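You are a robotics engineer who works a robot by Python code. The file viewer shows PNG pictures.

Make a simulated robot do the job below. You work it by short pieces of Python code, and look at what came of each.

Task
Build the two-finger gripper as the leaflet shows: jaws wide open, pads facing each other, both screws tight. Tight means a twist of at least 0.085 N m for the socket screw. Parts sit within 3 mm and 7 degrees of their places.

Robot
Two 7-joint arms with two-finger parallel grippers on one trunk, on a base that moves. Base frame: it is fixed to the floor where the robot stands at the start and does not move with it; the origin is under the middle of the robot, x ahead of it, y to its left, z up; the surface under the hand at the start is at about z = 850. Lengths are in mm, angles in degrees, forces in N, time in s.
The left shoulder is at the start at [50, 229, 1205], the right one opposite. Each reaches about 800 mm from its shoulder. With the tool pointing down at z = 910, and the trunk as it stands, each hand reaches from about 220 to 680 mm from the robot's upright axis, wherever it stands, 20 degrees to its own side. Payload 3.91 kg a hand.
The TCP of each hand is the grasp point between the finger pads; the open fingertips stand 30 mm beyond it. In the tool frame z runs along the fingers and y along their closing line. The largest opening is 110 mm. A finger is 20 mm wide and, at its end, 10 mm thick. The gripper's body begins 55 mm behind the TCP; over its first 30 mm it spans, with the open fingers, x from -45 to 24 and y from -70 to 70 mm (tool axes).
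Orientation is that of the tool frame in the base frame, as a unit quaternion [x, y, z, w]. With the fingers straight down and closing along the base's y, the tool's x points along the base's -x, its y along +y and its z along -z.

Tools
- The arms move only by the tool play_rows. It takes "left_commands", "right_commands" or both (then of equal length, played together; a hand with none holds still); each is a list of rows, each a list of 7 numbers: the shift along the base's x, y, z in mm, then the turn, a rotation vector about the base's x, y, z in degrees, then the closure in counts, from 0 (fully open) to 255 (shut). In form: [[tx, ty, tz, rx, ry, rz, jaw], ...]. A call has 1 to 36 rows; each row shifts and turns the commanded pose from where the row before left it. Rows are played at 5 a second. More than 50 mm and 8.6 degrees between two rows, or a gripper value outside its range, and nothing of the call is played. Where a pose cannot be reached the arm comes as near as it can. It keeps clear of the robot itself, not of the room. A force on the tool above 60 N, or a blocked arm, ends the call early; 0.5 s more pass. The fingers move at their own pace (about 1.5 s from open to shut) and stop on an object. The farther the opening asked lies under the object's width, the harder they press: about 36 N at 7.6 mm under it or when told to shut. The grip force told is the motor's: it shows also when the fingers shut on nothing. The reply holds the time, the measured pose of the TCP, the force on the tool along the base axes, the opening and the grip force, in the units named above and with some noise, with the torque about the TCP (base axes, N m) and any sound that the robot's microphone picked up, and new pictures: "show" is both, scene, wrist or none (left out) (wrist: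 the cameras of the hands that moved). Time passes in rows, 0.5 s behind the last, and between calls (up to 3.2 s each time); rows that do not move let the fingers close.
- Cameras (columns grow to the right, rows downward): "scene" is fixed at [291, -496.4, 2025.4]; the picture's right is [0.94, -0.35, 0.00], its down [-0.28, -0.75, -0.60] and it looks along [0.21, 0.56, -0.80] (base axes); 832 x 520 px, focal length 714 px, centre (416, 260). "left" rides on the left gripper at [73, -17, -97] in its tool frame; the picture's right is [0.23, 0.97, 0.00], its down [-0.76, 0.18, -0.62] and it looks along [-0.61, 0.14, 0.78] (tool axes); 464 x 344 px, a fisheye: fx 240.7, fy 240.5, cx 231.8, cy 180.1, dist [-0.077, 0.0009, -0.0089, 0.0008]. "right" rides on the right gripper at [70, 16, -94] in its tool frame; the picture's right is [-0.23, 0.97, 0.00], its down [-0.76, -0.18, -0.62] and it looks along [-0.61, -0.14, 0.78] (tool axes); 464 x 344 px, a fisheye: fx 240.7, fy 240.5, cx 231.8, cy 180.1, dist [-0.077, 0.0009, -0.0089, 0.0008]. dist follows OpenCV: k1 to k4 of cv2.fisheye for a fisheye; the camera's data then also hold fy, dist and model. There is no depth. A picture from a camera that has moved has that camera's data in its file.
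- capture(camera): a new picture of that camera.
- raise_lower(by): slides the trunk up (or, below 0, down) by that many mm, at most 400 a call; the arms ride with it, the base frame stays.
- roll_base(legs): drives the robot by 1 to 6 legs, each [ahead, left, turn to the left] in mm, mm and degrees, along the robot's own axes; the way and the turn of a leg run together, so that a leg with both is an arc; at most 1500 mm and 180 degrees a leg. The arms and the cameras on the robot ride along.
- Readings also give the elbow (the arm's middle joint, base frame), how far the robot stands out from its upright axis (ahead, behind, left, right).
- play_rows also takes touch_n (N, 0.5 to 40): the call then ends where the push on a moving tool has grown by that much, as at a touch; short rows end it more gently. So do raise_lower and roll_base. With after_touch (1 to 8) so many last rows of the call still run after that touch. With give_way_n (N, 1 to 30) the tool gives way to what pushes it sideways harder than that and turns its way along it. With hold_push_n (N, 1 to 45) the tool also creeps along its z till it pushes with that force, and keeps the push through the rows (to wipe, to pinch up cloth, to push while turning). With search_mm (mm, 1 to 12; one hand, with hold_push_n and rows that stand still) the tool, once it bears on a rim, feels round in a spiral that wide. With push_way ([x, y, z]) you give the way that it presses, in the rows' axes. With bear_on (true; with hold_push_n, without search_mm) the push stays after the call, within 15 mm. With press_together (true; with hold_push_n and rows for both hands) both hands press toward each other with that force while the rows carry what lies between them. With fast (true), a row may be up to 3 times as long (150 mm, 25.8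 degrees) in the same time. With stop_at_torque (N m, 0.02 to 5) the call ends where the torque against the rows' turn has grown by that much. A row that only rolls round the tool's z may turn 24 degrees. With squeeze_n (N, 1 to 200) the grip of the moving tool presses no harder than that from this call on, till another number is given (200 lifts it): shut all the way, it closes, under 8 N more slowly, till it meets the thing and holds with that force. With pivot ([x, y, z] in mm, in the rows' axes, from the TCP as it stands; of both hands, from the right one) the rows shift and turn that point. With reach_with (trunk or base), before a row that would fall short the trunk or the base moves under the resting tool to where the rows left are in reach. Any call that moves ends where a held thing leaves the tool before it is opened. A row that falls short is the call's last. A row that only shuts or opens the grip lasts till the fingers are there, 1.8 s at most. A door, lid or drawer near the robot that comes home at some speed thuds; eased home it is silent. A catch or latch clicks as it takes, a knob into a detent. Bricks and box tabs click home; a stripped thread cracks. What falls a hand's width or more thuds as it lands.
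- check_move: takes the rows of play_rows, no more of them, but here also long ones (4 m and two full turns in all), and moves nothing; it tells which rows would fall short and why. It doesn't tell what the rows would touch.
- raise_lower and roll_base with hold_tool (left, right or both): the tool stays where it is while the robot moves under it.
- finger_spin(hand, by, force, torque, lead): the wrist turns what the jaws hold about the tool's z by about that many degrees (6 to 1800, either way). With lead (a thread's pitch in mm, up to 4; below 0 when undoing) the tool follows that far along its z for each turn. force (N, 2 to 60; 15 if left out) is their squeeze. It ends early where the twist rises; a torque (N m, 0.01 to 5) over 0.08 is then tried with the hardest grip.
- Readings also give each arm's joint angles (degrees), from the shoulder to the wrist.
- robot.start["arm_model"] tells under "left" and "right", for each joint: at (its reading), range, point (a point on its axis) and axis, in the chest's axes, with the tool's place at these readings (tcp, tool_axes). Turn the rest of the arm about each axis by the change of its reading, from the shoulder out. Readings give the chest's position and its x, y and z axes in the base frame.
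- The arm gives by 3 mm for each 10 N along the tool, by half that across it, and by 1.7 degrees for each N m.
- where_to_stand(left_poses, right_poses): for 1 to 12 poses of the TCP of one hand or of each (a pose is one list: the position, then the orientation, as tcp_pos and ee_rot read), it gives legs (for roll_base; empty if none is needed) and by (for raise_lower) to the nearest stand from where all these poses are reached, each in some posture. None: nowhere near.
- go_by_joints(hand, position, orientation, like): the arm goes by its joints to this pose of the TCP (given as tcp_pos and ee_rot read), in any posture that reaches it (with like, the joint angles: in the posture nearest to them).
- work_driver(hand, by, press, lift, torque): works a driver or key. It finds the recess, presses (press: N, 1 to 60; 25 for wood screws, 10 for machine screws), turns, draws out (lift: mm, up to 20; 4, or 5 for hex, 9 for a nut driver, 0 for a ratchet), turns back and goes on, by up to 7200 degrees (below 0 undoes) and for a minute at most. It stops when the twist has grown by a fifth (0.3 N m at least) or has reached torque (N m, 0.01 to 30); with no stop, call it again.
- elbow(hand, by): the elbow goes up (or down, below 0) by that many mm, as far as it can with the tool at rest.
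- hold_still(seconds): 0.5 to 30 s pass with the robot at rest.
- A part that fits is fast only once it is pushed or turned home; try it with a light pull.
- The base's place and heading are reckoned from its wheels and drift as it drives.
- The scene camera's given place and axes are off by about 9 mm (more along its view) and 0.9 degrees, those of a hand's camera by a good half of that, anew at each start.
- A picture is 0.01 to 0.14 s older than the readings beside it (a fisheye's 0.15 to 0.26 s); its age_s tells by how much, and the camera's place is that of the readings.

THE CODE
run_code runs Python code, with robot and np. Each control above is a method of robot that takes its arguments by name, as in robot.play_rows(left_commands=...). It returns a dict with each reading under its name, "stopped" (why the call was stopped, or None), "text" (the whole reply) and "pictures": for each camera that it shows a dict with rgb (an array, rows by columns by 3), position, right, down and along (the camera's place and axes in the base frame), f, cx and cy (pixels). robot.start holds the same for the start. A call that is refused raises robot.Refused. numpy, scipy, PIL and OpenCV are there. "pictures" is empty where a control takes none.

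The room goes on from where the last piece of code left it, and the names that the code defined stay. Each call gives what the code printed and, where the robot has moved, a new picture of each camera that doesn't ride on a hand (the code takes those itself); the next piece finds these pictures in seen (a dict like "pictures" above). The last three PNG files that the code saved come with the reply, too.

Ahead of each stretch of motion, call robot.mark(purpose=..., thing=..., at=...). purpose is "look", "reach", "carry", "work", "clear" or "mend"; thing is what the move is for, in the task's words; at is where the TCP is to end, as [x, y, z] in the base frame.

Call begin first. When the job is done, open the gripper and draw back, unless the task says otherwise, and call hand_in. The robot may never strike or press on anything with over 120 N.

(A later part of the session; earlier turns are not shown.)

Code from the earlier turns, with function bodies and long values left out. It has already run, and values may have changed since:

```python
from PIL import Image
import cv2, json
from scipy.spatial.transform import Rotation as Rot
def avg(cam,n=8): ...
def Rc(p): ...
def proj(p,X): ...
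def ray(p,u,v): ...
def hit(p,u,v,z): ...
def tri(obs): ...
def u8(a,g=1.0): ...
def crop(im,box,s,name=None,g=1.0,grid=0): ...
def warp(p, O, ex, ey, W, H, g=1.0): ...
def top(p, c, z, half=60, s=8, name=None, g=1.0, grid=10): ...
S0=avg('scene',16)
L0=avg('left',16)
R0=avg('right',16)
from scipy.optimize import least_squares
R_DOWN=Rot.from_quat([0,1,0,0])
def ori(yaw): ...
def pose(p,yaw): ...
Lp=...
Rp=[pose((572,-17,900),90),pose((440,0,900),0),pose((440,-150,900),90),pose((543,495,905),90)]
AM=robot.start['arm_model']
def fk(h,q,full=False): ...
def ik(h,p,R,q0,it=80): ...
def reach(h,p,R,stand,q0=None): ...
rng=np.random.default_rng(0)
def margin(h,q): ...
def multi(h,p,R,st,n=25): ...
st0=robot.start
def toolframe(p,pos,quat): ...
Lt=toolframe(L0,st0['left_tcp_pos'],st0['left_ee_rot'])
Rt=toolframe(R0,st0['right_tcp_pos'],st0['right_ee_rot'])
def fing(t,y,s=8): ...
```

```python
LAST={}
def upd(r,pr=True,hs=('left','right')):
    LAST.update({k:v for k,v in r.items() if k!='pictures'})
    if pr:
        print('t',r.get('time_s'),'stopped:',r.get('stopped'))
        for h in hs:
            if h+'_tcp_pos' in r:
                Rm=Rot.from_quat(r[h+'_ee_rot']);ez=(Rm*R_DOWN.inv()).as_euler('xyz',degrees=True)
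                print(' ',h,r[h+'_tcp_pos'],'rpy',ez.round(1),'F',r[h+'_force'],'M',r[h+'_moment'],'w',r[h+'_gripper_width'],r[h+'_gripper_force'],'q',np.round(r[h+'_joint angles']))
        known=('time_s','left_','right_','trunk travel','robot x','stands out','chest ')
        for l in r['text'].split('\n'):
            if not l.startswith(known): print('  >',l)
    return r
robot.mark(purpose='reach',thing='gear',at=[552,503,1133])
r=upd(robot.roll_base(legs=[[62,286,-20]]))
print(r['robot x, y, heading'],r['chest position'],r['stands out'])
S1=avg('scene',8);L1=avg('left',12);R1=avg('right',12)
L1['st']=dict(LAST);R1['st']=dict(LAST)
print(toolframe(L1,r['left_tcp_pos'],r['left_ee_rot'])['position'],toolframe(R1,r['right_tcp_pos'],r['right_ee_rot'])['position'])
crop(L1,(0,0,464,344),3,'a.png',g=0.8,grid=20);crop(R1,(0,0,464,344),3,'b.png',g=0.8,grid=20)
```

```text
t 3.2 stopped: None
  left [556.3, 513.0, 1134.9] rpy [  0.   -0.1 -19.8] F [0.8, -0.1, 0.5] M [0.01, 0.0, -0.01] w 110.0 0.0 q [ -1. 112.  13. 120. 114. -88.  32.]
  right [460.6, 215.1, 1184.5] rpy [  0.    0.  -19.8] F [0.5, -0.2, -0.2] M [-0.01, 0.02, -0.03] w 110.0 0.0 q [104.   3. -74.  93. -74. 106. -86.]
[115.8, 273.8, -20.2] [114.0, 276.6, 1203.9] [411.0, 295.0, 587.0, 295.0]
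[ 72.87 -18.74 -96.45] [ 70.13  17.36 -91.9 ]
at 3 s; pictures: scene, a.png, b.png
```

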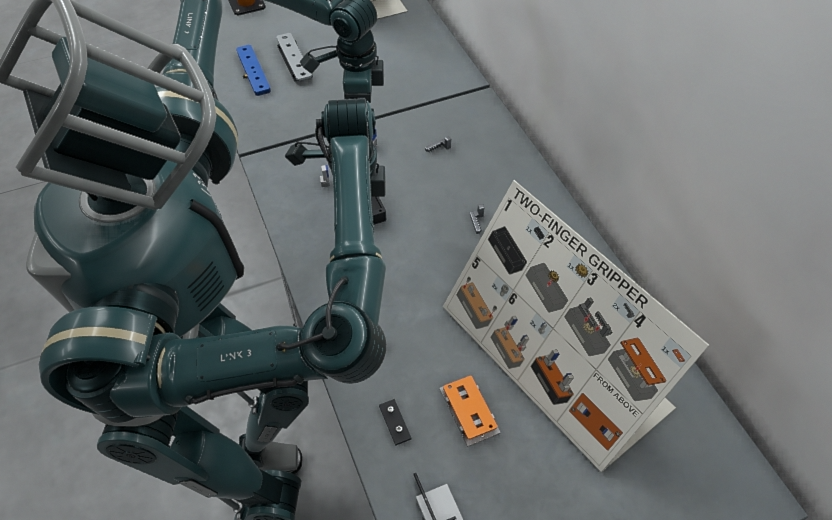

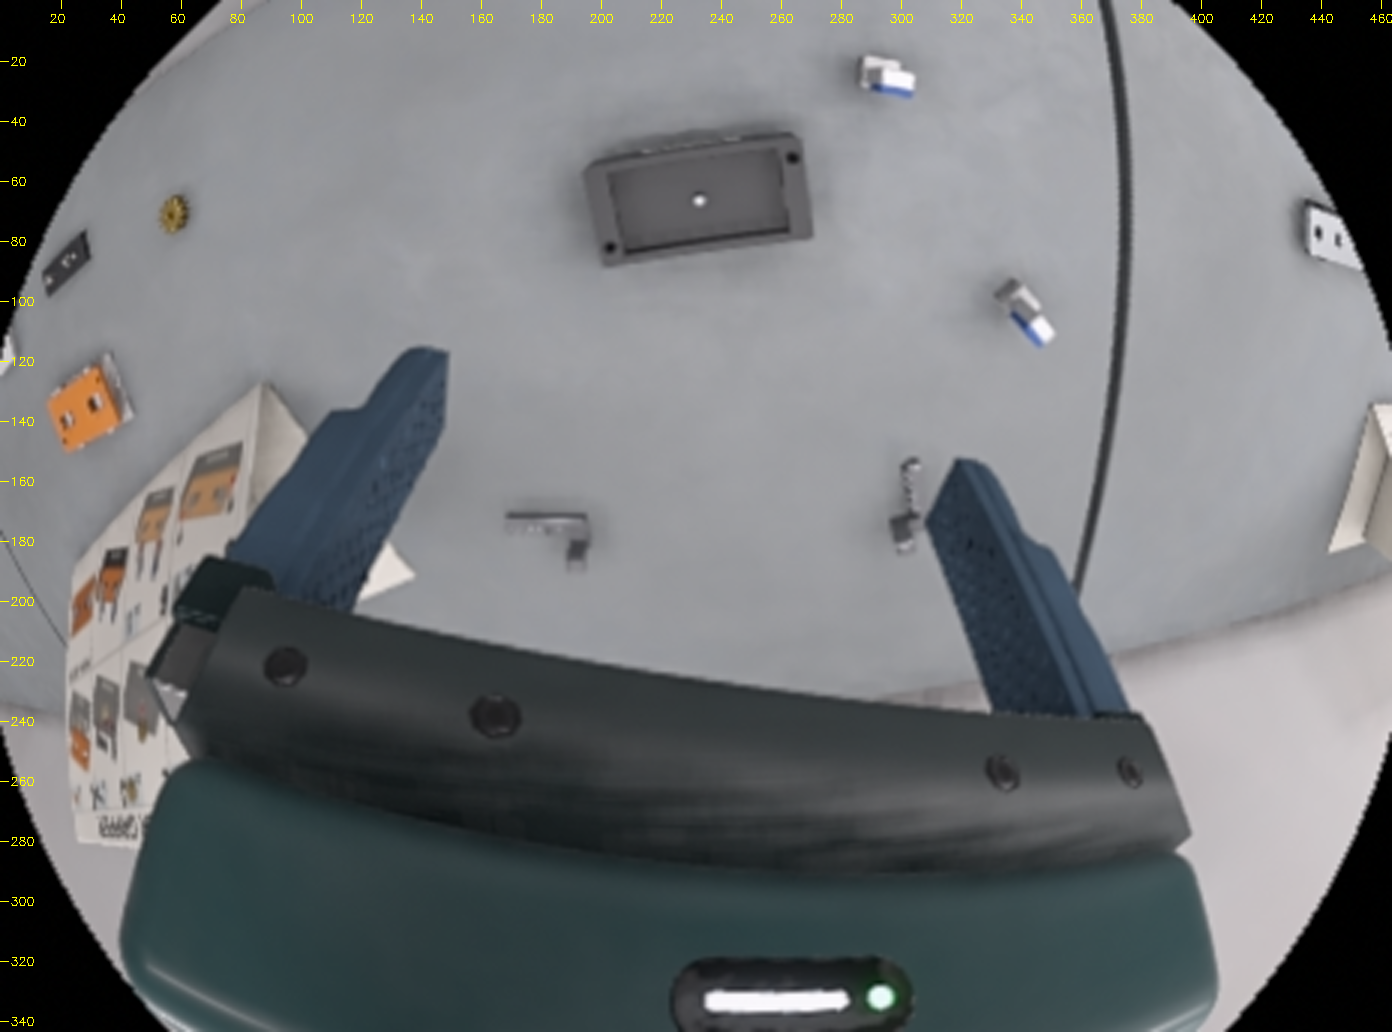

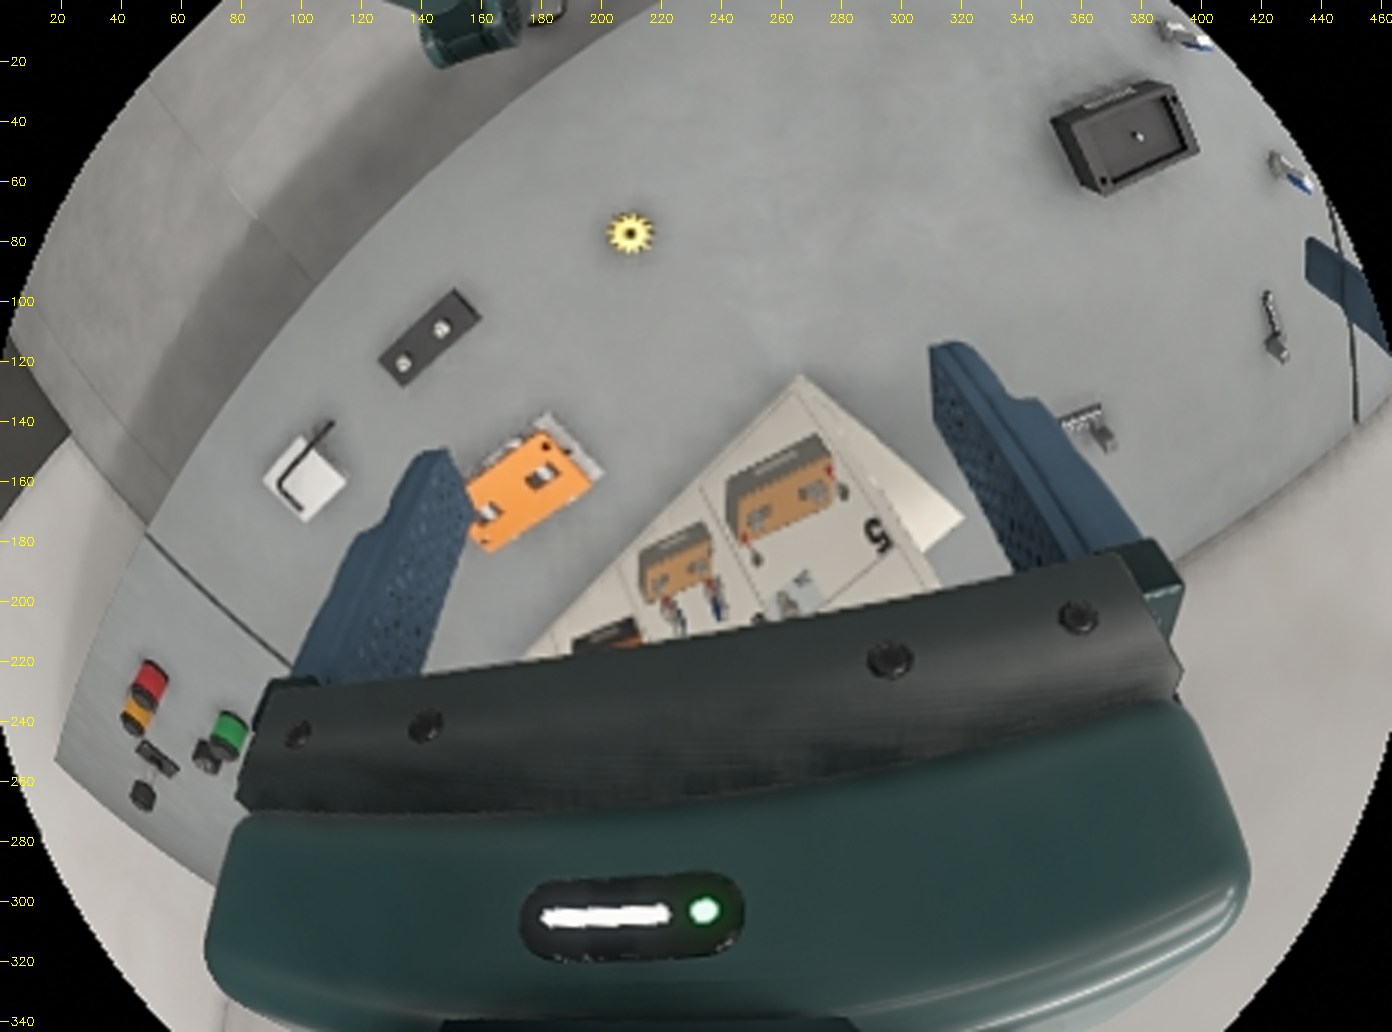

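```python
CMD={'left':dict(p=np.array([555.3,512.0,1134.]),R=ori(-19.9),j=0),'right':dict(p=np.array([460.6,215.1,1183.5]),R=ori(-19.9),j=0)}
def jaw(w): return float(np.clip(255*(1-w/110.),0,255))
def plan(h,wps,v=45.,w=8.,ease=True,minrows=1):
    """wps: list of (pos,Rot|yaw|None,jaw|None); returns rows and end state. Smooth path through waypoints."""
    c=CMD[h];Ps=[c['p']];Rs=[c['R']];Js=[c['j']]
    for p,R,j in wps:
        Ps.append(Ps[-1] if p is None else np.array(p,float))
        Rs.append(Rs[-1] if R is None else (ori(R) if np.isscalar(R) else R))
        Js.append(Js[-1] if j is None else j)
    L=[max(np.linalg.norm(Ps[i+1]-Ps[i])/v,np.degrees((Rs[i+1]*Rs[i].inv()).magnitude())/w,1e-6) for i in range(len(wps))]
    S=np.r_[0,np.cumsum(L)];T=S[-1]
    if ease and T>1.5:
        n=int(np.ceil(T+1.0));n=max(n,minrows,3);wt=np.ones(n);wt[0]=.55;wt[-1]=.45
    else:
        n=max(int(np.ceil(T)),minrows);wt=np.ones(n)
    ss=np.cumsum(wt)/wt.sum()*T
    rows=[];p0,R0_=Ps[0],Rs[0]
    for s in ss:
        i=min(np.searchsorted(S,s-1e-9,side='right')-1,len(L)-1);i=max(i,0);f=np.clip((s-S[i])/L[i],0,1)
        p=Ps[i]+f*(Ps[i+1]-Ps[i]);R=Rot.from_rotvec(f*(Rs[i+1]*Rs[i].inv()).as_rotvec())*Rs[i];j=Js[i]+f*(Js[i+1]-Js[i])
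        rows.append([*map(float,p-p0),*map(float,np.degrees((R*R0_.inv()).as_rotvec())),float(j)]);p0,R0_=p,R
    return rows
def commit(h,rows):
    c=CMD[h]
    for r in rows:
        c['p']=c['p']+np.array(r[:3]);c['R']=Rot.from_rotvec(np.radians(r[3:6]))*c['R'];c['j']=r[6]
def play(L=None,R=None,pr=True,**kw):
    a={}
    if L and R:
        n=max(len(L),len(R));L=L+[[0]*6+[L[-1][6]]]*(n-len(L));R=R+[[0]*6+[R[-1][6]]]*(n-len(R))
    if L:a['left_commands']=L
    if R:a['right_commands']=R
    r=robot.play_rows(**a,**kw);upd(r,pr,[h for h,x in (('left',L),('right',R)) if x])
    for h,x in (('left',L),('right',R)):
        if x:
            commit(h,x)
            if r['stopped'] or any(k in kw for k in ('hold_push_n','give_way_n','pivot')): sync(h)
    return r
def sync(h):
    CMD[h]['p']=np.array(LAST[h+'_tcp_pos'],float);CMD[h]['R']=Rot.from_quat(LAST[h+'_ee_rot'])
def go(h,wps,v=45.,w=8.,minrows=1,ease=True,**kw):
    rows=plan(h,wps,v,w,ease,minrows);return play(**{'L' if h=='left' else 'R':rows},**kw)
def chk(h,wps):
    rows=plan(h,wps);return robot.check_move(**{h+'_commands':rows})['text']
VIEWS={}
def snap(h,name,n=10):
    p=avg(h,n);p['st']=dict(LAST);p['cmd']=dict(CMD[h]);p['h']=h;VIEWS[name]=p
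    t=toolframe(p,CMD[h]['p'],CMD[h]['R'].as_quat());t2=toolframe(p,LAST[h+'_tcp_pos'],LAST[h+'_ee_rot'])
    print(name,'cam in cmd frame',t['position'],'in read frame',t2['position'],'cmd',CMD[h]['p'])
    return p
for nm,p,h in [('L1',L1,'left'),('R1',R1,'right')]: p['h']=h;p['cmd']=dict(CMD[h]);VIEWS[nm]=p
print(chk('right',[((470,-60,1050),-20,0)]))
st=(114.5,275.5,-20,1205)
qg,e=reach('left',(470,165,960),ori(-10).as_matrix(),st,[85,20,-95,105,80,-80,100]);print(qg,e)
q0=np.array(LAST['left_joint angles']);Rb=Rot.from_euler('z',-20,degrees=True).as_matrix()
for f in np.linspace(0,1,6):
    T,RR,pts,_=fk('left',q0+f*(qg-q0),True);print(Rb@T+[114.5,275.5,1205],(Rb@RR)[:,2],Rb@pts[3]+[114.5,275.5,1205])
print(chk('left',[((470,165,960),-10,0)]))
print(hit(R1,209.7,77.3,858),hit(L1,57.5,71,858))
```

```text
every row is in reach
[ 85.81  19.88 -95.8  108.49  83.95 -84.42  99.1 ] 0.005186329298634973
[ 557.26  508.84 1134.01] [ 0.  0. -1.] [ 358.68  734.47 1324.62]
[ 564.62  510.64 1068.24] [-0.07 -0.23 -0.97] [ 359.35  759.54 1225.98]
[ 564.03  435.07 1008.67] [-0.18 -0.38 -0.91] [ 401.19  730.93 1139.96]
[542.99 320.19 981.1 ] [-0.28 -0.37 -0.88] [ 466.43  657.66 1098.89]
[500.59 219.36 972.53] [-0.26 -0.22 -0.94] [ 525.15  558.16 1115.98]
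[470. 165. 960.] [-0. -0. -1.] [ 548.87  453.41 1181.14]
left hand would fall short: row 6, 7, 8, 9, 10 (row 6: the arm would meet the other arm; short by 22.0 mm and 1.0 degrees; the last pose is in reach with the trunk moved by 50.0 mm; with reach_with the robot looks for a place from which the rows are in reach)
[464.67 167.49 858.  ] [466.48 179.13 858.  ]
at 3 s; pictures: scene
```

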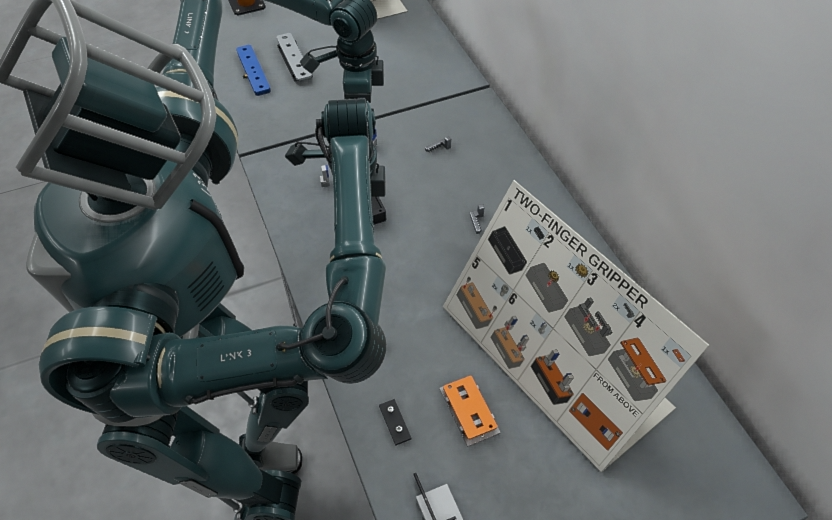

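```python
robot.mark(purpose='clear',thing='gear',at=[470,-70,1050])
go('right',[((470,-70,1050),-20,0)])
R2=snap('right','R2')
robot.mark(purpose='reach',thing='gear',at=[466,168,950])
r=upd(robot.go_by_joints(hand='left',position=[466,168,950],orientation=list(ori(-10).as_quat()),like=[float(x) for x in qg]))
CMD['left'].update(p=np.array([466,168,950.]),R=ori(-10))
L2=snap('left','L2')
print(r['chest position'])
crop(L2,(0,0,464,344),3,'a.png',g=0.8,grid=20);crop(R2,(0,0,464,344),3,'b.png',g=0.8,grid=20)
```

```text
t 5.3 stopped: None
  right [470.1, -66.5, 1048.7] rpy [  0.1   0.1 -19.8] F [0.5, -0.4, -0.4] M [0.03, -0.01, -0.01] w 110.0 0.0 q [  92.   48.  -87.  105.  -87.   94. -123.]
  > right joints allow a turn about the tool's z of: [290.0, -50.0]
R2 cam in cmd frame [ 71.18  19.85 -92.8 ] in read frame [ 70.24  16.91 -93.91] cmd [ 470.  -70. 1050.]
t 8.9 stopped: None
  left [466.9, 169.3, 950.2] rpy [ 0.1 -0.1 -9.6] F [0.5, -0.1, -0.3] M [-0.01, 0.0, 0.01] w 110.0 0.1 q [ 82.  20. -95. 108.  81. -86. 100.]
  right [470.3, -66.1, 1048.8] rpy [  0.    0.  -19.8] F [0.2, 0.3, 0.6] M [-0.01, 0.0, 0.01] w 110.0 0.0 q [  93.   48.  -88.  105.  -87.   93. -123.]
L2 cam in cmd frame [ 73.46 -17.01 -97.6 ] in read frame [ 74.06 -17.78 -97.57] cmd [466. 168. 950.]
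[114.2, 279.1, 1208.9]
at 9 s; pictures: scene, a.png, b.png
```

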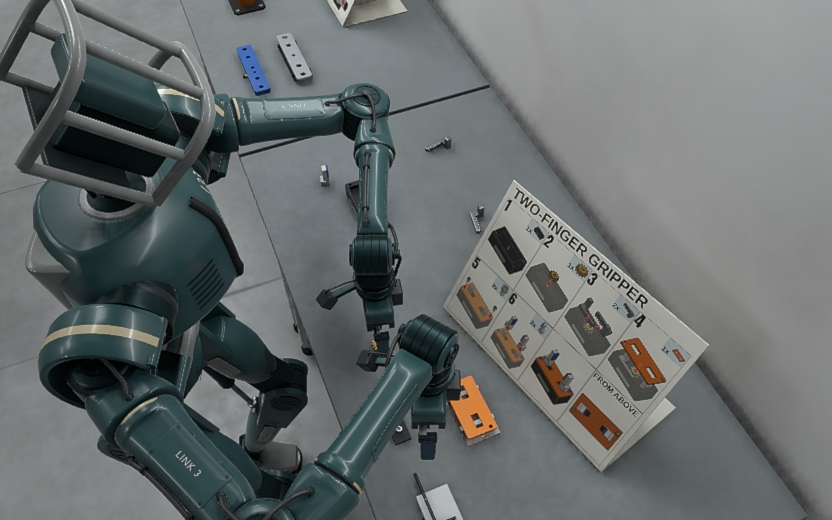

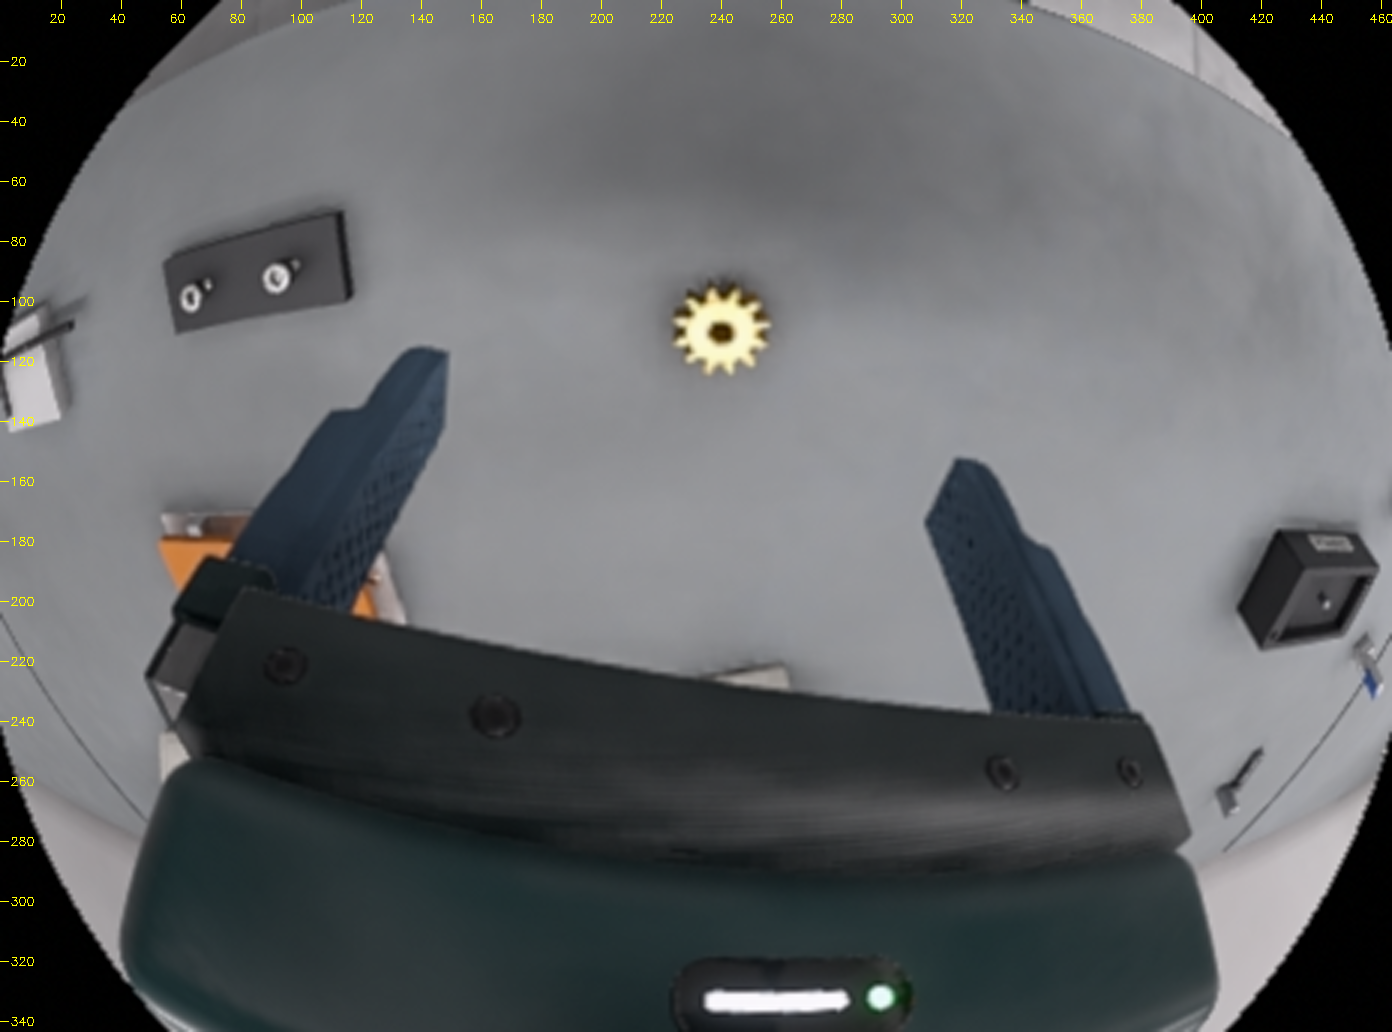

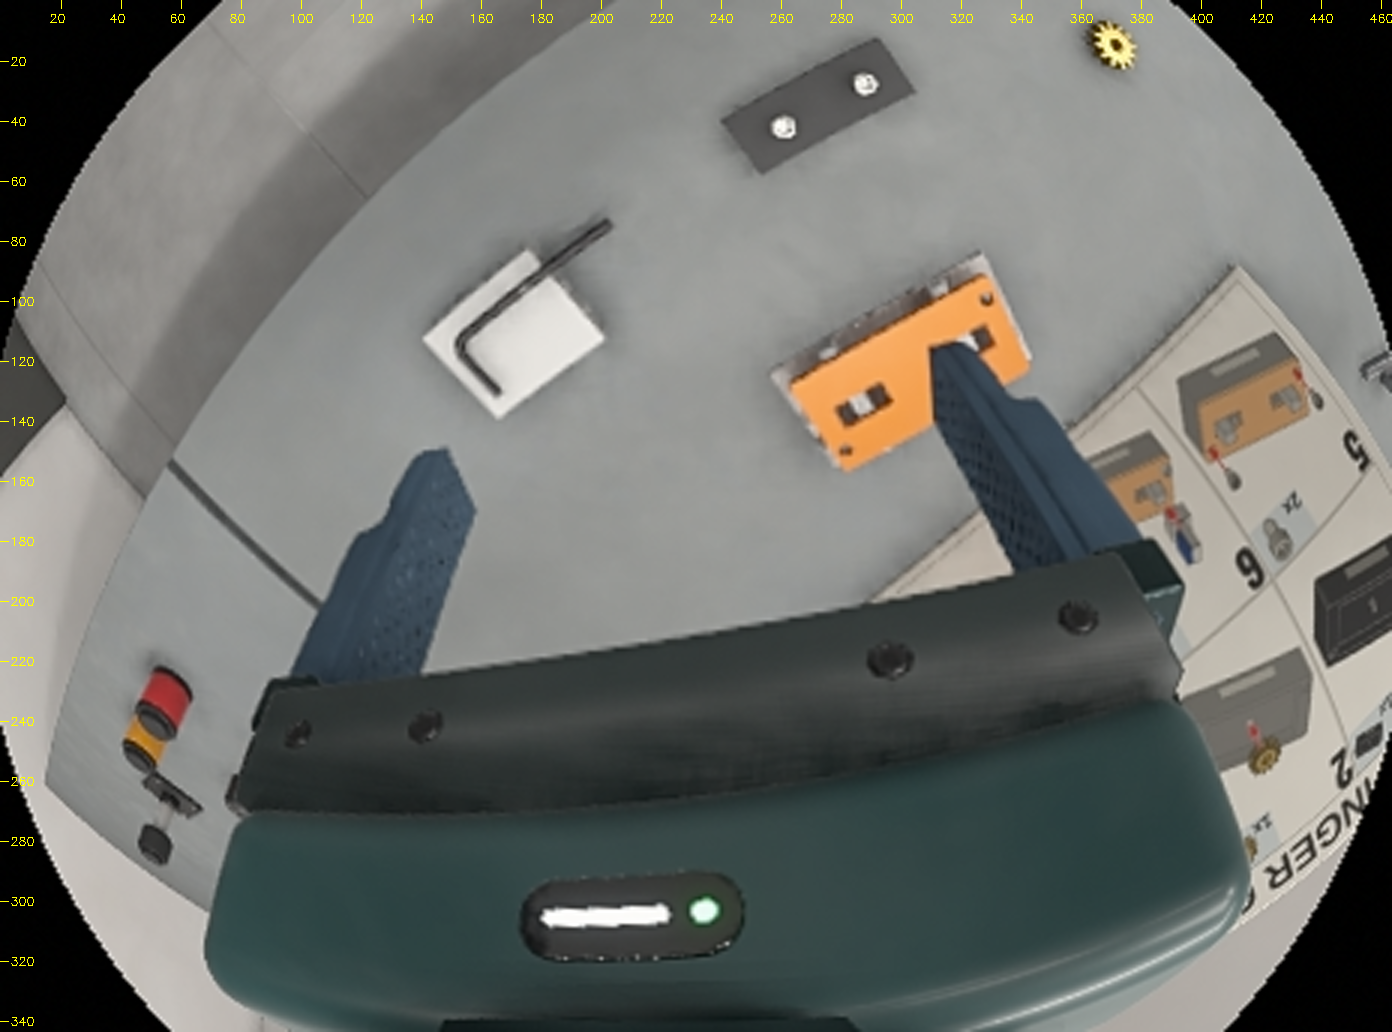

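```python
from scipy.ndimage import map_coordinates, gaussian_filter
NOM={'left':dict(Lt),'right':dict(Rt)}
def mk(p,pos,R):
    q=dict(p);q['position']=np.array(pos,float);q['right'],q['down'],q['along']=R[0],R[1],R[2];return q
# nominal mounts (mean of the readings)
def nominal(h):
    vs=[v for v in VIEWS.values() if v['h']==h]
    ts=[toolframe(v,v['st'][h+'_tcp_pos'],v['st'][h+'_ee_rot']) for v in vs]
    pos=np.mean([t['position'] for t in ts],0);M=np.mean([Rc(t) for t in ts],0);U,S,Vt=np.linalg.svd(M);return pos,U@Vt
L0['h']='left';R0['h']='right';L0['st']=R0['st']={k:v for k,v in robot.start.items() if k!='pictures'};VIEWS['L0']=L0;VIEWS['R0']=R0
MNT={h:nominal(h) for h in ('left','right')};print(MNT)
HE={'left':np.zeros(6),'right':np.zeros(6)}   # tool-frame shift (mm), tool-frame rotvec (deg)
def toolpose(v):
    # tool pose implied by the picture's camera pose
    pos,M=MNT[v['h']];Rt_=Rc(v).T@M;return v['position']-Rt_@pos,Rt_
def camT(v,he=None):
    he=HE[v['h']] if he is None else he;pos,M=MNT[v['h']]
    return mk(v,pos+he[:3],M@cv2.Rodrigues(np.radians(he[3:]))[0].T)
def camW(v,he=None,d=None):
    T,Rt_=toolpose(v)
    if d is None: d=v.get('d')
    if d is not None: T=T+d[:3];Rt_=cv2.Rodrigues(np.radians(d[3:]))[0]@Rt_
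    c=camT(v,he);return mk(v,T+Rt_@c['position'],Rc(c)@Rt_.T)
def gray(v):
    return v['rgb'].astype(float)
def seg(a,b,n=10,m=0.08):
    t=np.linspace(m,1-m,n)[:,None];a=np.array(a,float);b=np.array(b,float)
    return a+t*(b-a),np.tile((b-a)/np.linalg.norm(b-a),(n,1))
def circ(c,r,n=16,a0=0,a1=360):
    t=np.radians(np.linspace(a0,a1,n,endpoint=(a1-a0)<360));return np.array(c,float)+r*np.c_[np.cos(t),np.sin(t),0*t],np.c_[-np.sin(t),np.cos(t),0*t]
def cat(l): return np.vstack([a for a,b in l]),np.vstack([b for a,b in l])
def edges(c,X,D,rng_=2.0,thr=4.0):
    uv=proj(c,X);t=proj(c,X+0.1*D)-uv;t/=np.linalg.norm(t,axis=1)[:,None]+1e-12;n=np.c_[-t[:,1],t[:,0]]
    s=np.arange(-rng_-.5,rng_+.51,0.1);prof=0
    if 'spl' not in c:
        from scipy.ndimage import spline_filter
        c['spl']=[spline_filter(c['rgb'][...,k].astype(float)) for k in range(3)]
    for o in (-.5,0,.5):
        pts=uv[:,None]+s[None,:,None]*n[:,None]+o*t[:,None]
        prof=prof+np.stack([map_coordinates(c['spl'][k],[pts[...,1],pts[...,0]],order=3,prefilter=False) for k in range(3)],-1)/3
    g=np.linalg.norm(prof[:,10:]-prof[:,:-10],axis=2)/np.sqrt(3);sm=s[5:-5]
    gi=g*np.exp(-0.5*(sm/(rng_*1.2))**2)
    loc=np.zeros_like(g,bool);loc[:,1:-1]=(g[:,1:-1]>=g[:,:-2])&(g[:,1:-1]>=g[:,2:])
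    gi=np.where(loc,gi,0);i=gi.argmax(1);k=np.arange(len(i));ok=(g[k,i]>thr)&loc[k,i]
    ok&=(uv[:,0]>2)&(uv[:,0]<c['rgb'].shape[1]-3)&(uv[:,1]>2)&(uv[:,1]<c['rgb'].shape[0]-3)
    return uv+sm[i][:,None]*n,n,ok
def overlay(c,X,box=None,s=6,g=0.8,extra=None,name=None,pad=12):
    uv=proj(c,X)
    if box is None:
        box=(max(int(uv[:,0].min())-pad,0),max(int(uv[:,1].min())-pad,0),min(int(uv[:,0].max())+pad,c['rgb'].shape[1]),min(int(uv[:,1].max())+pad,c['rgb'].shape[0]))
    o=crop(c,box,s,g=g,grid=10).copy()
    for pts,col in ((uv,(255,0,0)),(extra,(0,255,0))):
        if pts is None: continue
        for u,v in pts: cv2.circle(o,(int(round((u-box[0]+.5)*s-.5)),int(round((v-box[1]+.5)*s-.5))),1,col,-1)
    if name: Image.fromarray(o).save(name)
    return o
def hs(ims,name):
    Hh=max(i.shape[0] for i in ims);Image.fromarray(np.hstack([np.pad(i,((0,Hh-i.shape[0]),(0,4),(0,0))) for i in ims])).save(name)
Image.fromarray(np.hstack([crop(R0,(95,135,195,255),7,g=0.6,grid=10),crop(R0,(290,100,390,220),7,g=0.6,grid=10)])).save('a.png')
hs([top(camW(L2),(464,168),858,22,14,grid=5),crop(L2,(45,60,130,120),8,grid=10)],'b.png')
hs([crop(L1,(185,35,280,95),8,g=0.7,grid=10),crop(L2,(400,165,464,230),8,g=0.6,grid=10)],'c.png')
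```

```text
{'left': (array([ 73.54, -17.87, -97.7 ]), array([[ 0.23,  0.97,  0.  ],
       [-0.76,  0.18, -0.62],
       [-0.61,  0.14,  0.78]])), 'right': (array([ 70.34,  16.91, -92.99]), array([[-0.23,  0.97,  0.  ],
       [-0.76, -0.18, -0.62],
       [-0.61, -0.14,  0.78]]))}
at 9 s; pictures: a.png, b.png, c.png
```

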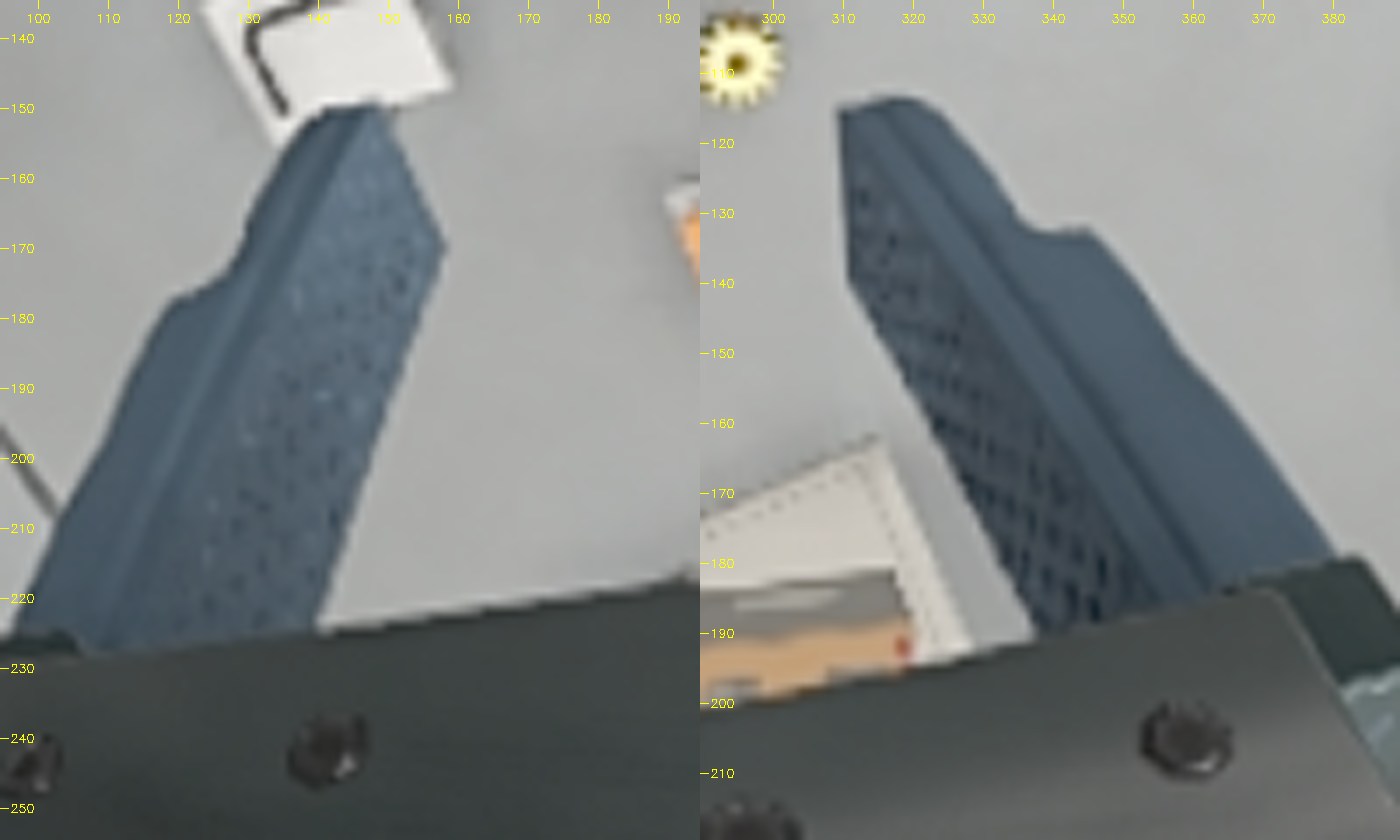

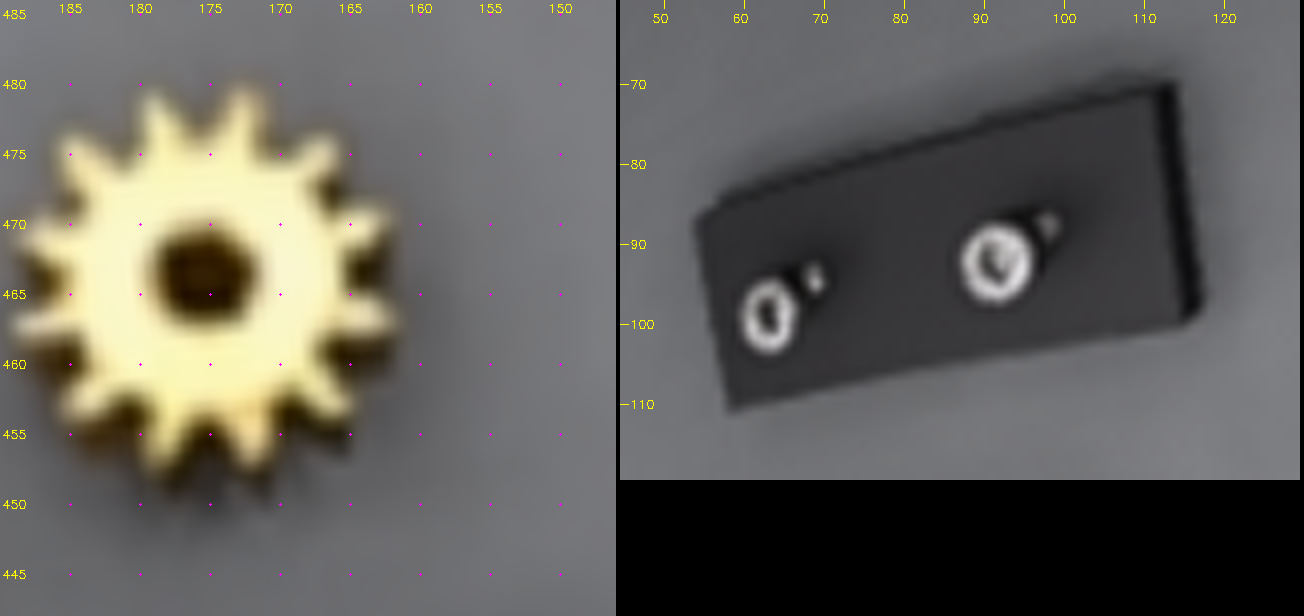

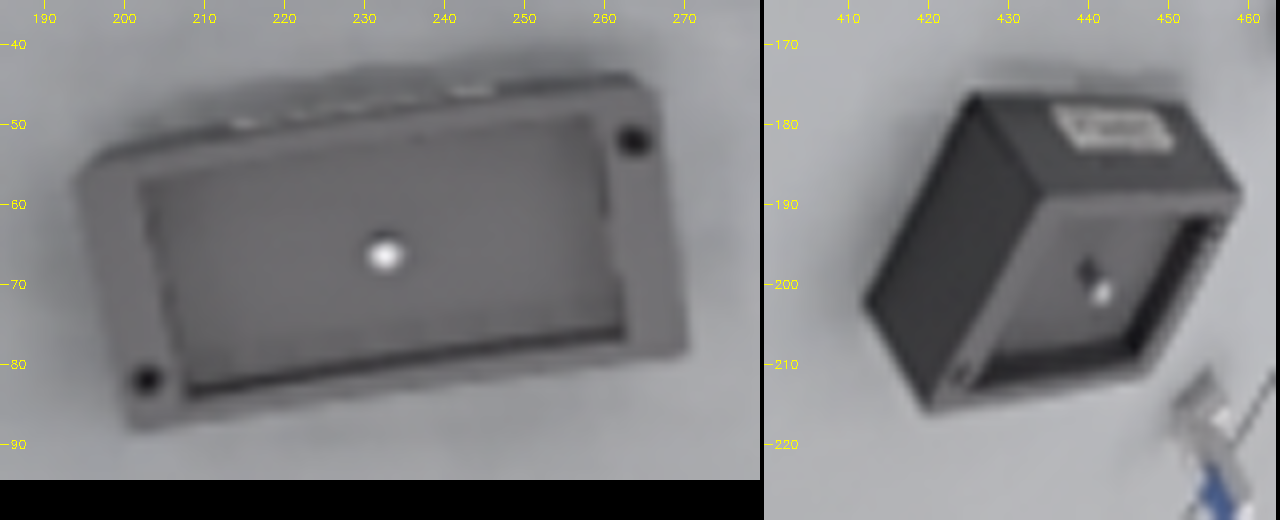

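```python
def blob(v,u,w,r=3,sign=1):
    g=v['rgb'].mean(2)*sign
    for _ in range(5):
        Y,X=np.mgrid[int(w)-r-2:int(w)+r+3,int(u)-r-2:int(u)+r+3];m=np.hypot(X-u,Y-w)<=r;G=g[Y,X]
        lo,hi=np.percentile(G[m],30),G[m].max();W=np.clip(G-(lo+.3*(hi-lo)),0,None)*m
        u,w=(W*X).sum()/W.sum(),(W*Y).sum()/W.sum()
    return u,w
OBS=[]
def ob(pt,vn,u,w,r=0,sign=1,sig=0.4):
    v=S0 if vn=='S' else VIEWS[vn]
    if r: u,w=blob(v,u,w,r,sign)
    OBS.append((pt,vn,u,w,sig))
for vn,u,w,r in [('L0',111.6,118.8,3),('L1',57.5,71,0),('L2',239.7,110,6),('R0',294.8,108.5,3),('R1',209.7,77.3,3),('R2',371.5,14.5,3),('S',378.5,344,2)]: ob('gear',vn,u,w,r,-1)
for vn,u,w in [('L0',275.3,190.9),('L1',232.6,66.4),('L2',441.7,201.2),('R0',417,130.5),('R1',378.7,44.7),('S',364.6,197.6)]: ob('pin',vn,u,w,2)
for vn,u,w,r in [('L2',91.6,92.3,0),('R2',288,27.5,6),('R1',146.6,109,4),('R0',224.3,111.3,4)]: ob('s1',vn,u,w,r)
for vn,u,w,r in [('L2',63.1,98.9,0),('R2',260.7,41.7,6),('R1',133.7,120.5,4),('R0',204.5,116.7,4)]: ob('s2',vn,u,w,r)
for vn,u,w in [('L1',203,82),('L2',423.8,211.6),('S',380,210.2),('R1',367,59.7)]: ob('hB',vn,u,w,2,-1)
for vn,u,w in [('L1',263.7,52.2),('S',349.8,184.2),('R1',390.6,32.5)]: ob('hA',vn,u,w,2,-1)
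for vn,u,w in [('L1',87.3,127.3),('L0',130.3,179.8),('R1',266.4,124.3),('R0',315.3,162.5),('R2',412,87.6),('S',443,307)]: ob('leaf',vn,u,w,sig=.8)
FC={'left':[((1,-1),(149.2,116.9)),((-1,-1),(147.8,141.2)),((1,1),(318.2,152.4)),((-1,1),(307.6,173.4))],
    'right':[((1,-1),(148.3,149.0)),((-1,-1),(158.3,170.0)),((1,1),(309.2,115.0)),((-1,1),(310.8,139.3))]}
def fmodel(hw,w=110.,zt=30.,zlo=-12):
    return cat([seg([hw,s*w/2,zt],[-hw,s*w/2,zt],8,.15) for s in (-1,1)]+[seg([-hw,s*w/2,zt],[-hw,s*w/2,zlo],14) for s in (-1,1)])
def BA(FE=None,pr=True):
    pts=sorted({o[0] for o in OBS});vns=sorted({o[1] for o in OBS}-{'S'})
    X0=[tri([((S0 if o[1]=='S' else camW(VIEWS[o[1]])),o[2],o[3]) for o in OBS if o[0]==p])[0] for p in pts]
    x0=np.r_[HE['left'],HE['right'],np.zeros(6),np.zeros(3),9.5,np.zeros(6*len(vns)),np.ravel(X0)]
    def unpack(x):
        he={'left':x[:6],'right':x[6:12]};cams={}
        cams['S']=mk(S0,S0['position']+x[12:15],Rc(S0)@cv2.Rodrigues(np.radians(x[15:18]))[0].T)
        for i,vn in enumerate(vns):
            v=VIEWS[vn];c=camW(v,he[v['h']],x[22+6*i:28+6*i])
            if vn in('L0','R0'):
                Rz=cv2.Rodrigues(np.radians([0,0,x[20]]))[0];c=mk(c,Rz@c['position']+[x[18],x[19],0],Rc(c)@Rz.T)
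            cams[vn]=c
        return he,cams,dict(zip(pts,x[22+6*len(vns):].reshape(-1,3)))
    def f(x):
        he,cams,X=unpack(x);res=[(proj(cams[o[1]],X[o[0]])-o[2:4])/o[4] for o in OBS]
        for h in he:
            c=camT(VIEWS['L1' if h=='left' else 'R1'],he[h])
            for (sx,sy),uv in FC[h]: res.append((proj(c,[sx*x[21],sy*55,30])-uv)/0.4)
            if FE:
                m,n,ok=FE[h];res.append((((proj(c,fmodel(x[21])[0])-m)*n).sum(1)*ok)/0.4)
            res.append(he[h]/[4,4,4,.5,.5,.5])
        res+=[x[12:18]/[12,12,12,.9,.9,.9],x[18:21]/[8,8,.6],(x[22:22+6*len(vns)].reshape(-1,6)/[.8,.8,.8,.1,.1,.1]).ravel()]
        return np.concatenate(res)
    s=least_squares(f,x0,loss='soft_l1',f_scale=1.5);he,cams,X=unpack(s.x);sd=np.sqrt(np.diag(np.linalg.inv(s.jac.T@s.jac)))
    HE.update(he)
    if pr:
        print('HE',he,'sd',sd[:12],'scene',s.x[12:18],'odo',s.x[18:21],'hw',s.x[21]);print(X,'cost',s.cost)
        print([(o[0],o[1],(proj(cams[o[1]],X[o[0]])-o[2:4]).round(1).tolist()) for o in OBS])
    return s.x,cams,X
x,cams,X=BA(pr=False)
FE={h:edges(camT(VIEWS[n]),*fmodel(x[21]),2.0) for h,n in (('left','L1'),('right','R1'))}
x,cams,X=BA(FE);HW=x[21]
hs([overlay(camT(L1),fmodel(HW)[0],s=5,extra=FE['left'][0])],'a.png')
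hs([overlay(camT(R1),fmodel(HW)[0],s=5,extra=FE['right'][0])],'b.png')
```

```text
HE {'left': array([-0.26, -0.99, -1.15, -0.11, -0.21, -0.14]), 'right': array([  6.41,   0.45, -13.99,  -0.85,  -0.52,  -0.19])} sd [0.46 0.49 0.34 0.14 0.22 0.13 0.44 0.47 0.33 0.13 0.19 0.12] scene [ 3.13  6.29 -1.96  0.32 -0.32  0.11] odo [4.76 4.03 0.1 ] hw 9.31477621365488
{'gear': array([468.  , 173.66, 856.49]), 'hA': array([532.17, 560.68, 878.32]), 'hB': array([570.68, 466.02, 877.09]), 'leaf': array([612.79, 210.82, 852.52]), 'pin': array([550.79, 512.98, 878.89]), 's1': array([444.73,  36.27, 862.46]), 's2': array([446.49,  -3.94, 862.24])} cost 34.671674191029076
[('gear', 'L0', [0.3, -0.1]), ('gear', 'L1', [-0.7, 0.1]), ('gear', 'L2', [-0.2, -0.2]), ('gear', 'R0', [0.2, -0.2]), ('gear', 'R1', [0.6, 0.0]), ('gear', 'R2', [0.1, 0.1]), ('gear', 'S', [0.0, 0.0]), ('pin', 'L0', [-0.3, -0.1]), ('pin', 'L1', [0.0, -0.1]), ('pin', 'L2', [-0.4, 0.0]), ('pin', 'R0', [0.2, -0.0]), ('pin', 'R1', [0.0, -0.0]), ('pin', 'S', [-0.1, -0.4]), ('s1', 'L2', [-0.0, -0.0]), ('s1', 'R2', [-0.0, -0.0]), ('s1', 'R1', [0.1, -0.1]), ('s1', 'R0', [-0.0, 0.2]), ('s2', 'L2', [0.0, 0.1]), ('s2', 'R2', [-0.0, -0.1]), ('s2', 'R1', [0.0, -0.1]), ('s2', 'R0', [-0.0, 0.1]), ('hB', 'L1', [0.3, -0.0]), ('hB', 'L2', [0.9, 0.3]), ('hB', 'S', [0.3, 0.6]), ('hB', 'R1', [-0.5, 0.0]), ('hA', 'L1', [-0.0, 0.1]), ('hA', 'S', [-0.1, -0.0]), ('hA', 'R1', [-0.0, -0.1]), ('leaf', 'L1', [0.3, -0.9]), ('leaf', 'L0', [-0.1, -0.1]), ('leaf', 'R1', [-0.0, 0.5]), ('leaf', 'R0', [-0.6, -0.0]), ('leaf', 'R2', [-0.2, 0.5]), ('leaf', 'S', [-0.4, -0.7])]
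at 9 s; pictures: a.png, b.png
```

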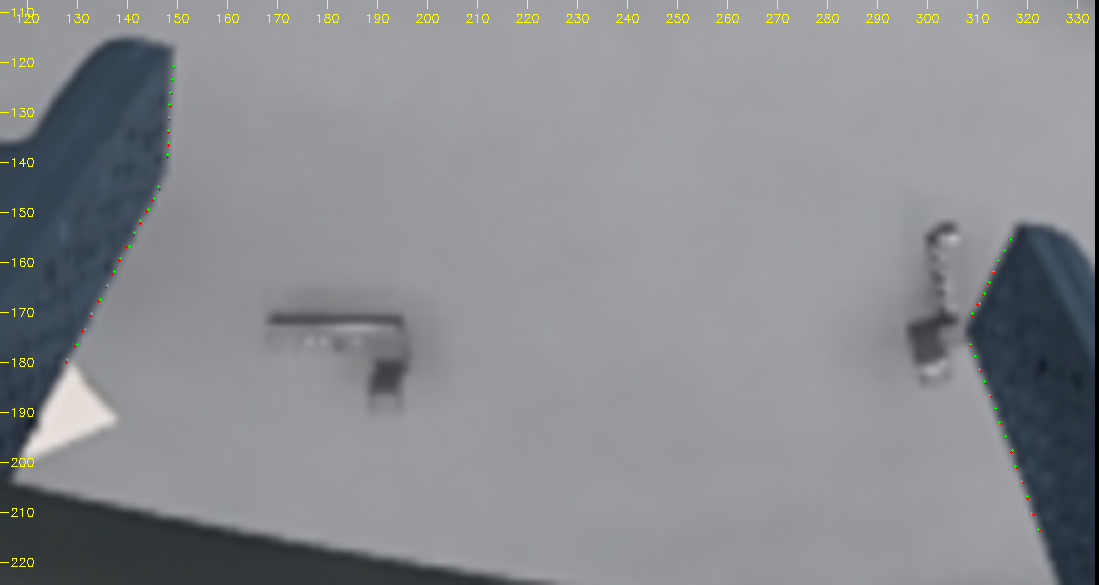

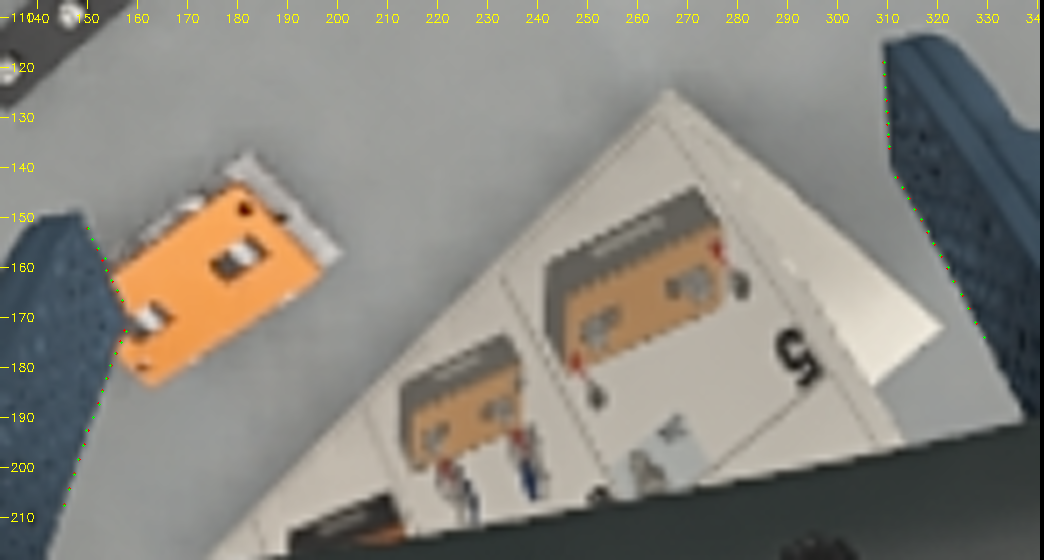

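```python
robot.mark(purpose='reach',thing='gear',at=[468,173.7,882])
go('left',[((467.7,173.2,898),0,jaw(42))],v=14)
L3=snap('left','L3')
c=camW(L3);print(toolpose(L3)[0])
hs([top(c,(468,173.7),856.5,25,14,grid=5),crop(L3,(170,80,300,200),6,grid=10)],'a.png')
```

```text
t 10.4 stopped: None
  left [468.2, 174.6, 896.6] rpy [0.1 0.2 0.1] F [0.4, -1.0, -0.8] M [0.0, 0.01, 0.0] w 42.5 0.1 q [ 76.  20. -98. 106.  74. -82. 108.]
  > left joints allow a turn about the tool's z of: [280.0, -80.0]
L3 cam in cmd frame [ 74.9 -16.9 -95.5] in read frame [ 75.82 -17.96 -96.63] cmd [467.7 173.2 898. ]
[466.4  174.8  895.96]
at 10 s; pictures: scene, a.png
```

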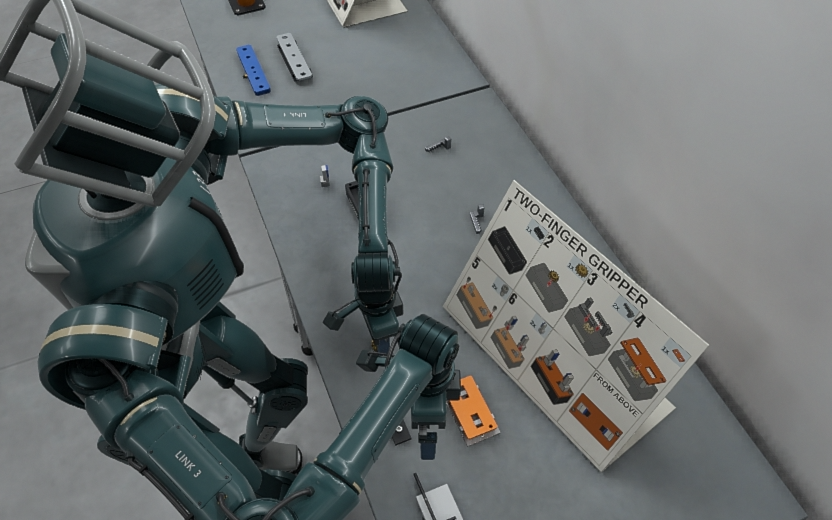

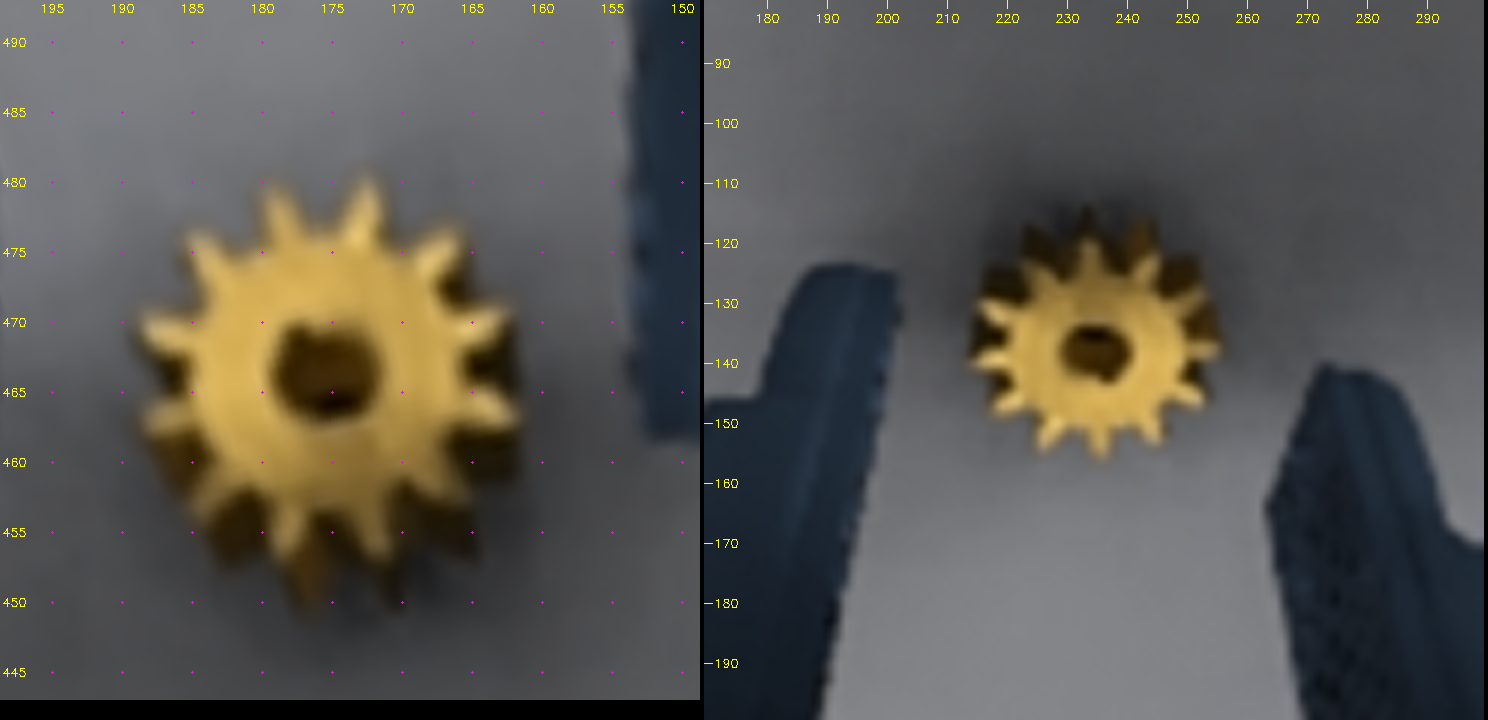

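```python
p=CMD['left']['p']
rows=plan('left',[(p+[0.1,0.5,-15],0.8,jaw(36))],v=6)
r=play(L=rows,touch_n=6)
if not r['stopped']:
    play(L=[[0,0,0,0,0,0,255]],squeeze_n=25)
L4=snap('left','L4')
hs([crop(L4,(170,100,300,210),8,grid=10,g=.7)],'a.png')
```

```text
t 11.6 stopped: None
  left [466.8, 174.1, 884.0] rpy [ 0.2 -0.   0.6] F [-0.1, -0.1, 0.8] M [-0.01, -0.02, -0.05] w 36.8 0.1 q [ 75.  20. -99. 105.  72. -81. 108.]
  > left joints allow a turn about the tool's z of: [280.0, -80.0]
t 12.3 stopped: None
  left [466.8, 174.1, 883.9] rpy [ 0.2 -0.   0.7] F [0.6, 0.1, 1.0] M [0.02, 0.04, -0.03] w 26.5 23.6 q [ 75.  20. -99. 105.  72. -81. 108.]
  > left joints allow a turn about the tool's z of: [280.0, -80.0]
L4 cam in cmd frame [ 74.04 -16.97 -97.2 ] in read frame [ 73.01 -17.14 -96.37] cmd [467.8 173.7 883. ]
at 12 s; pictures: scene, a.png
```

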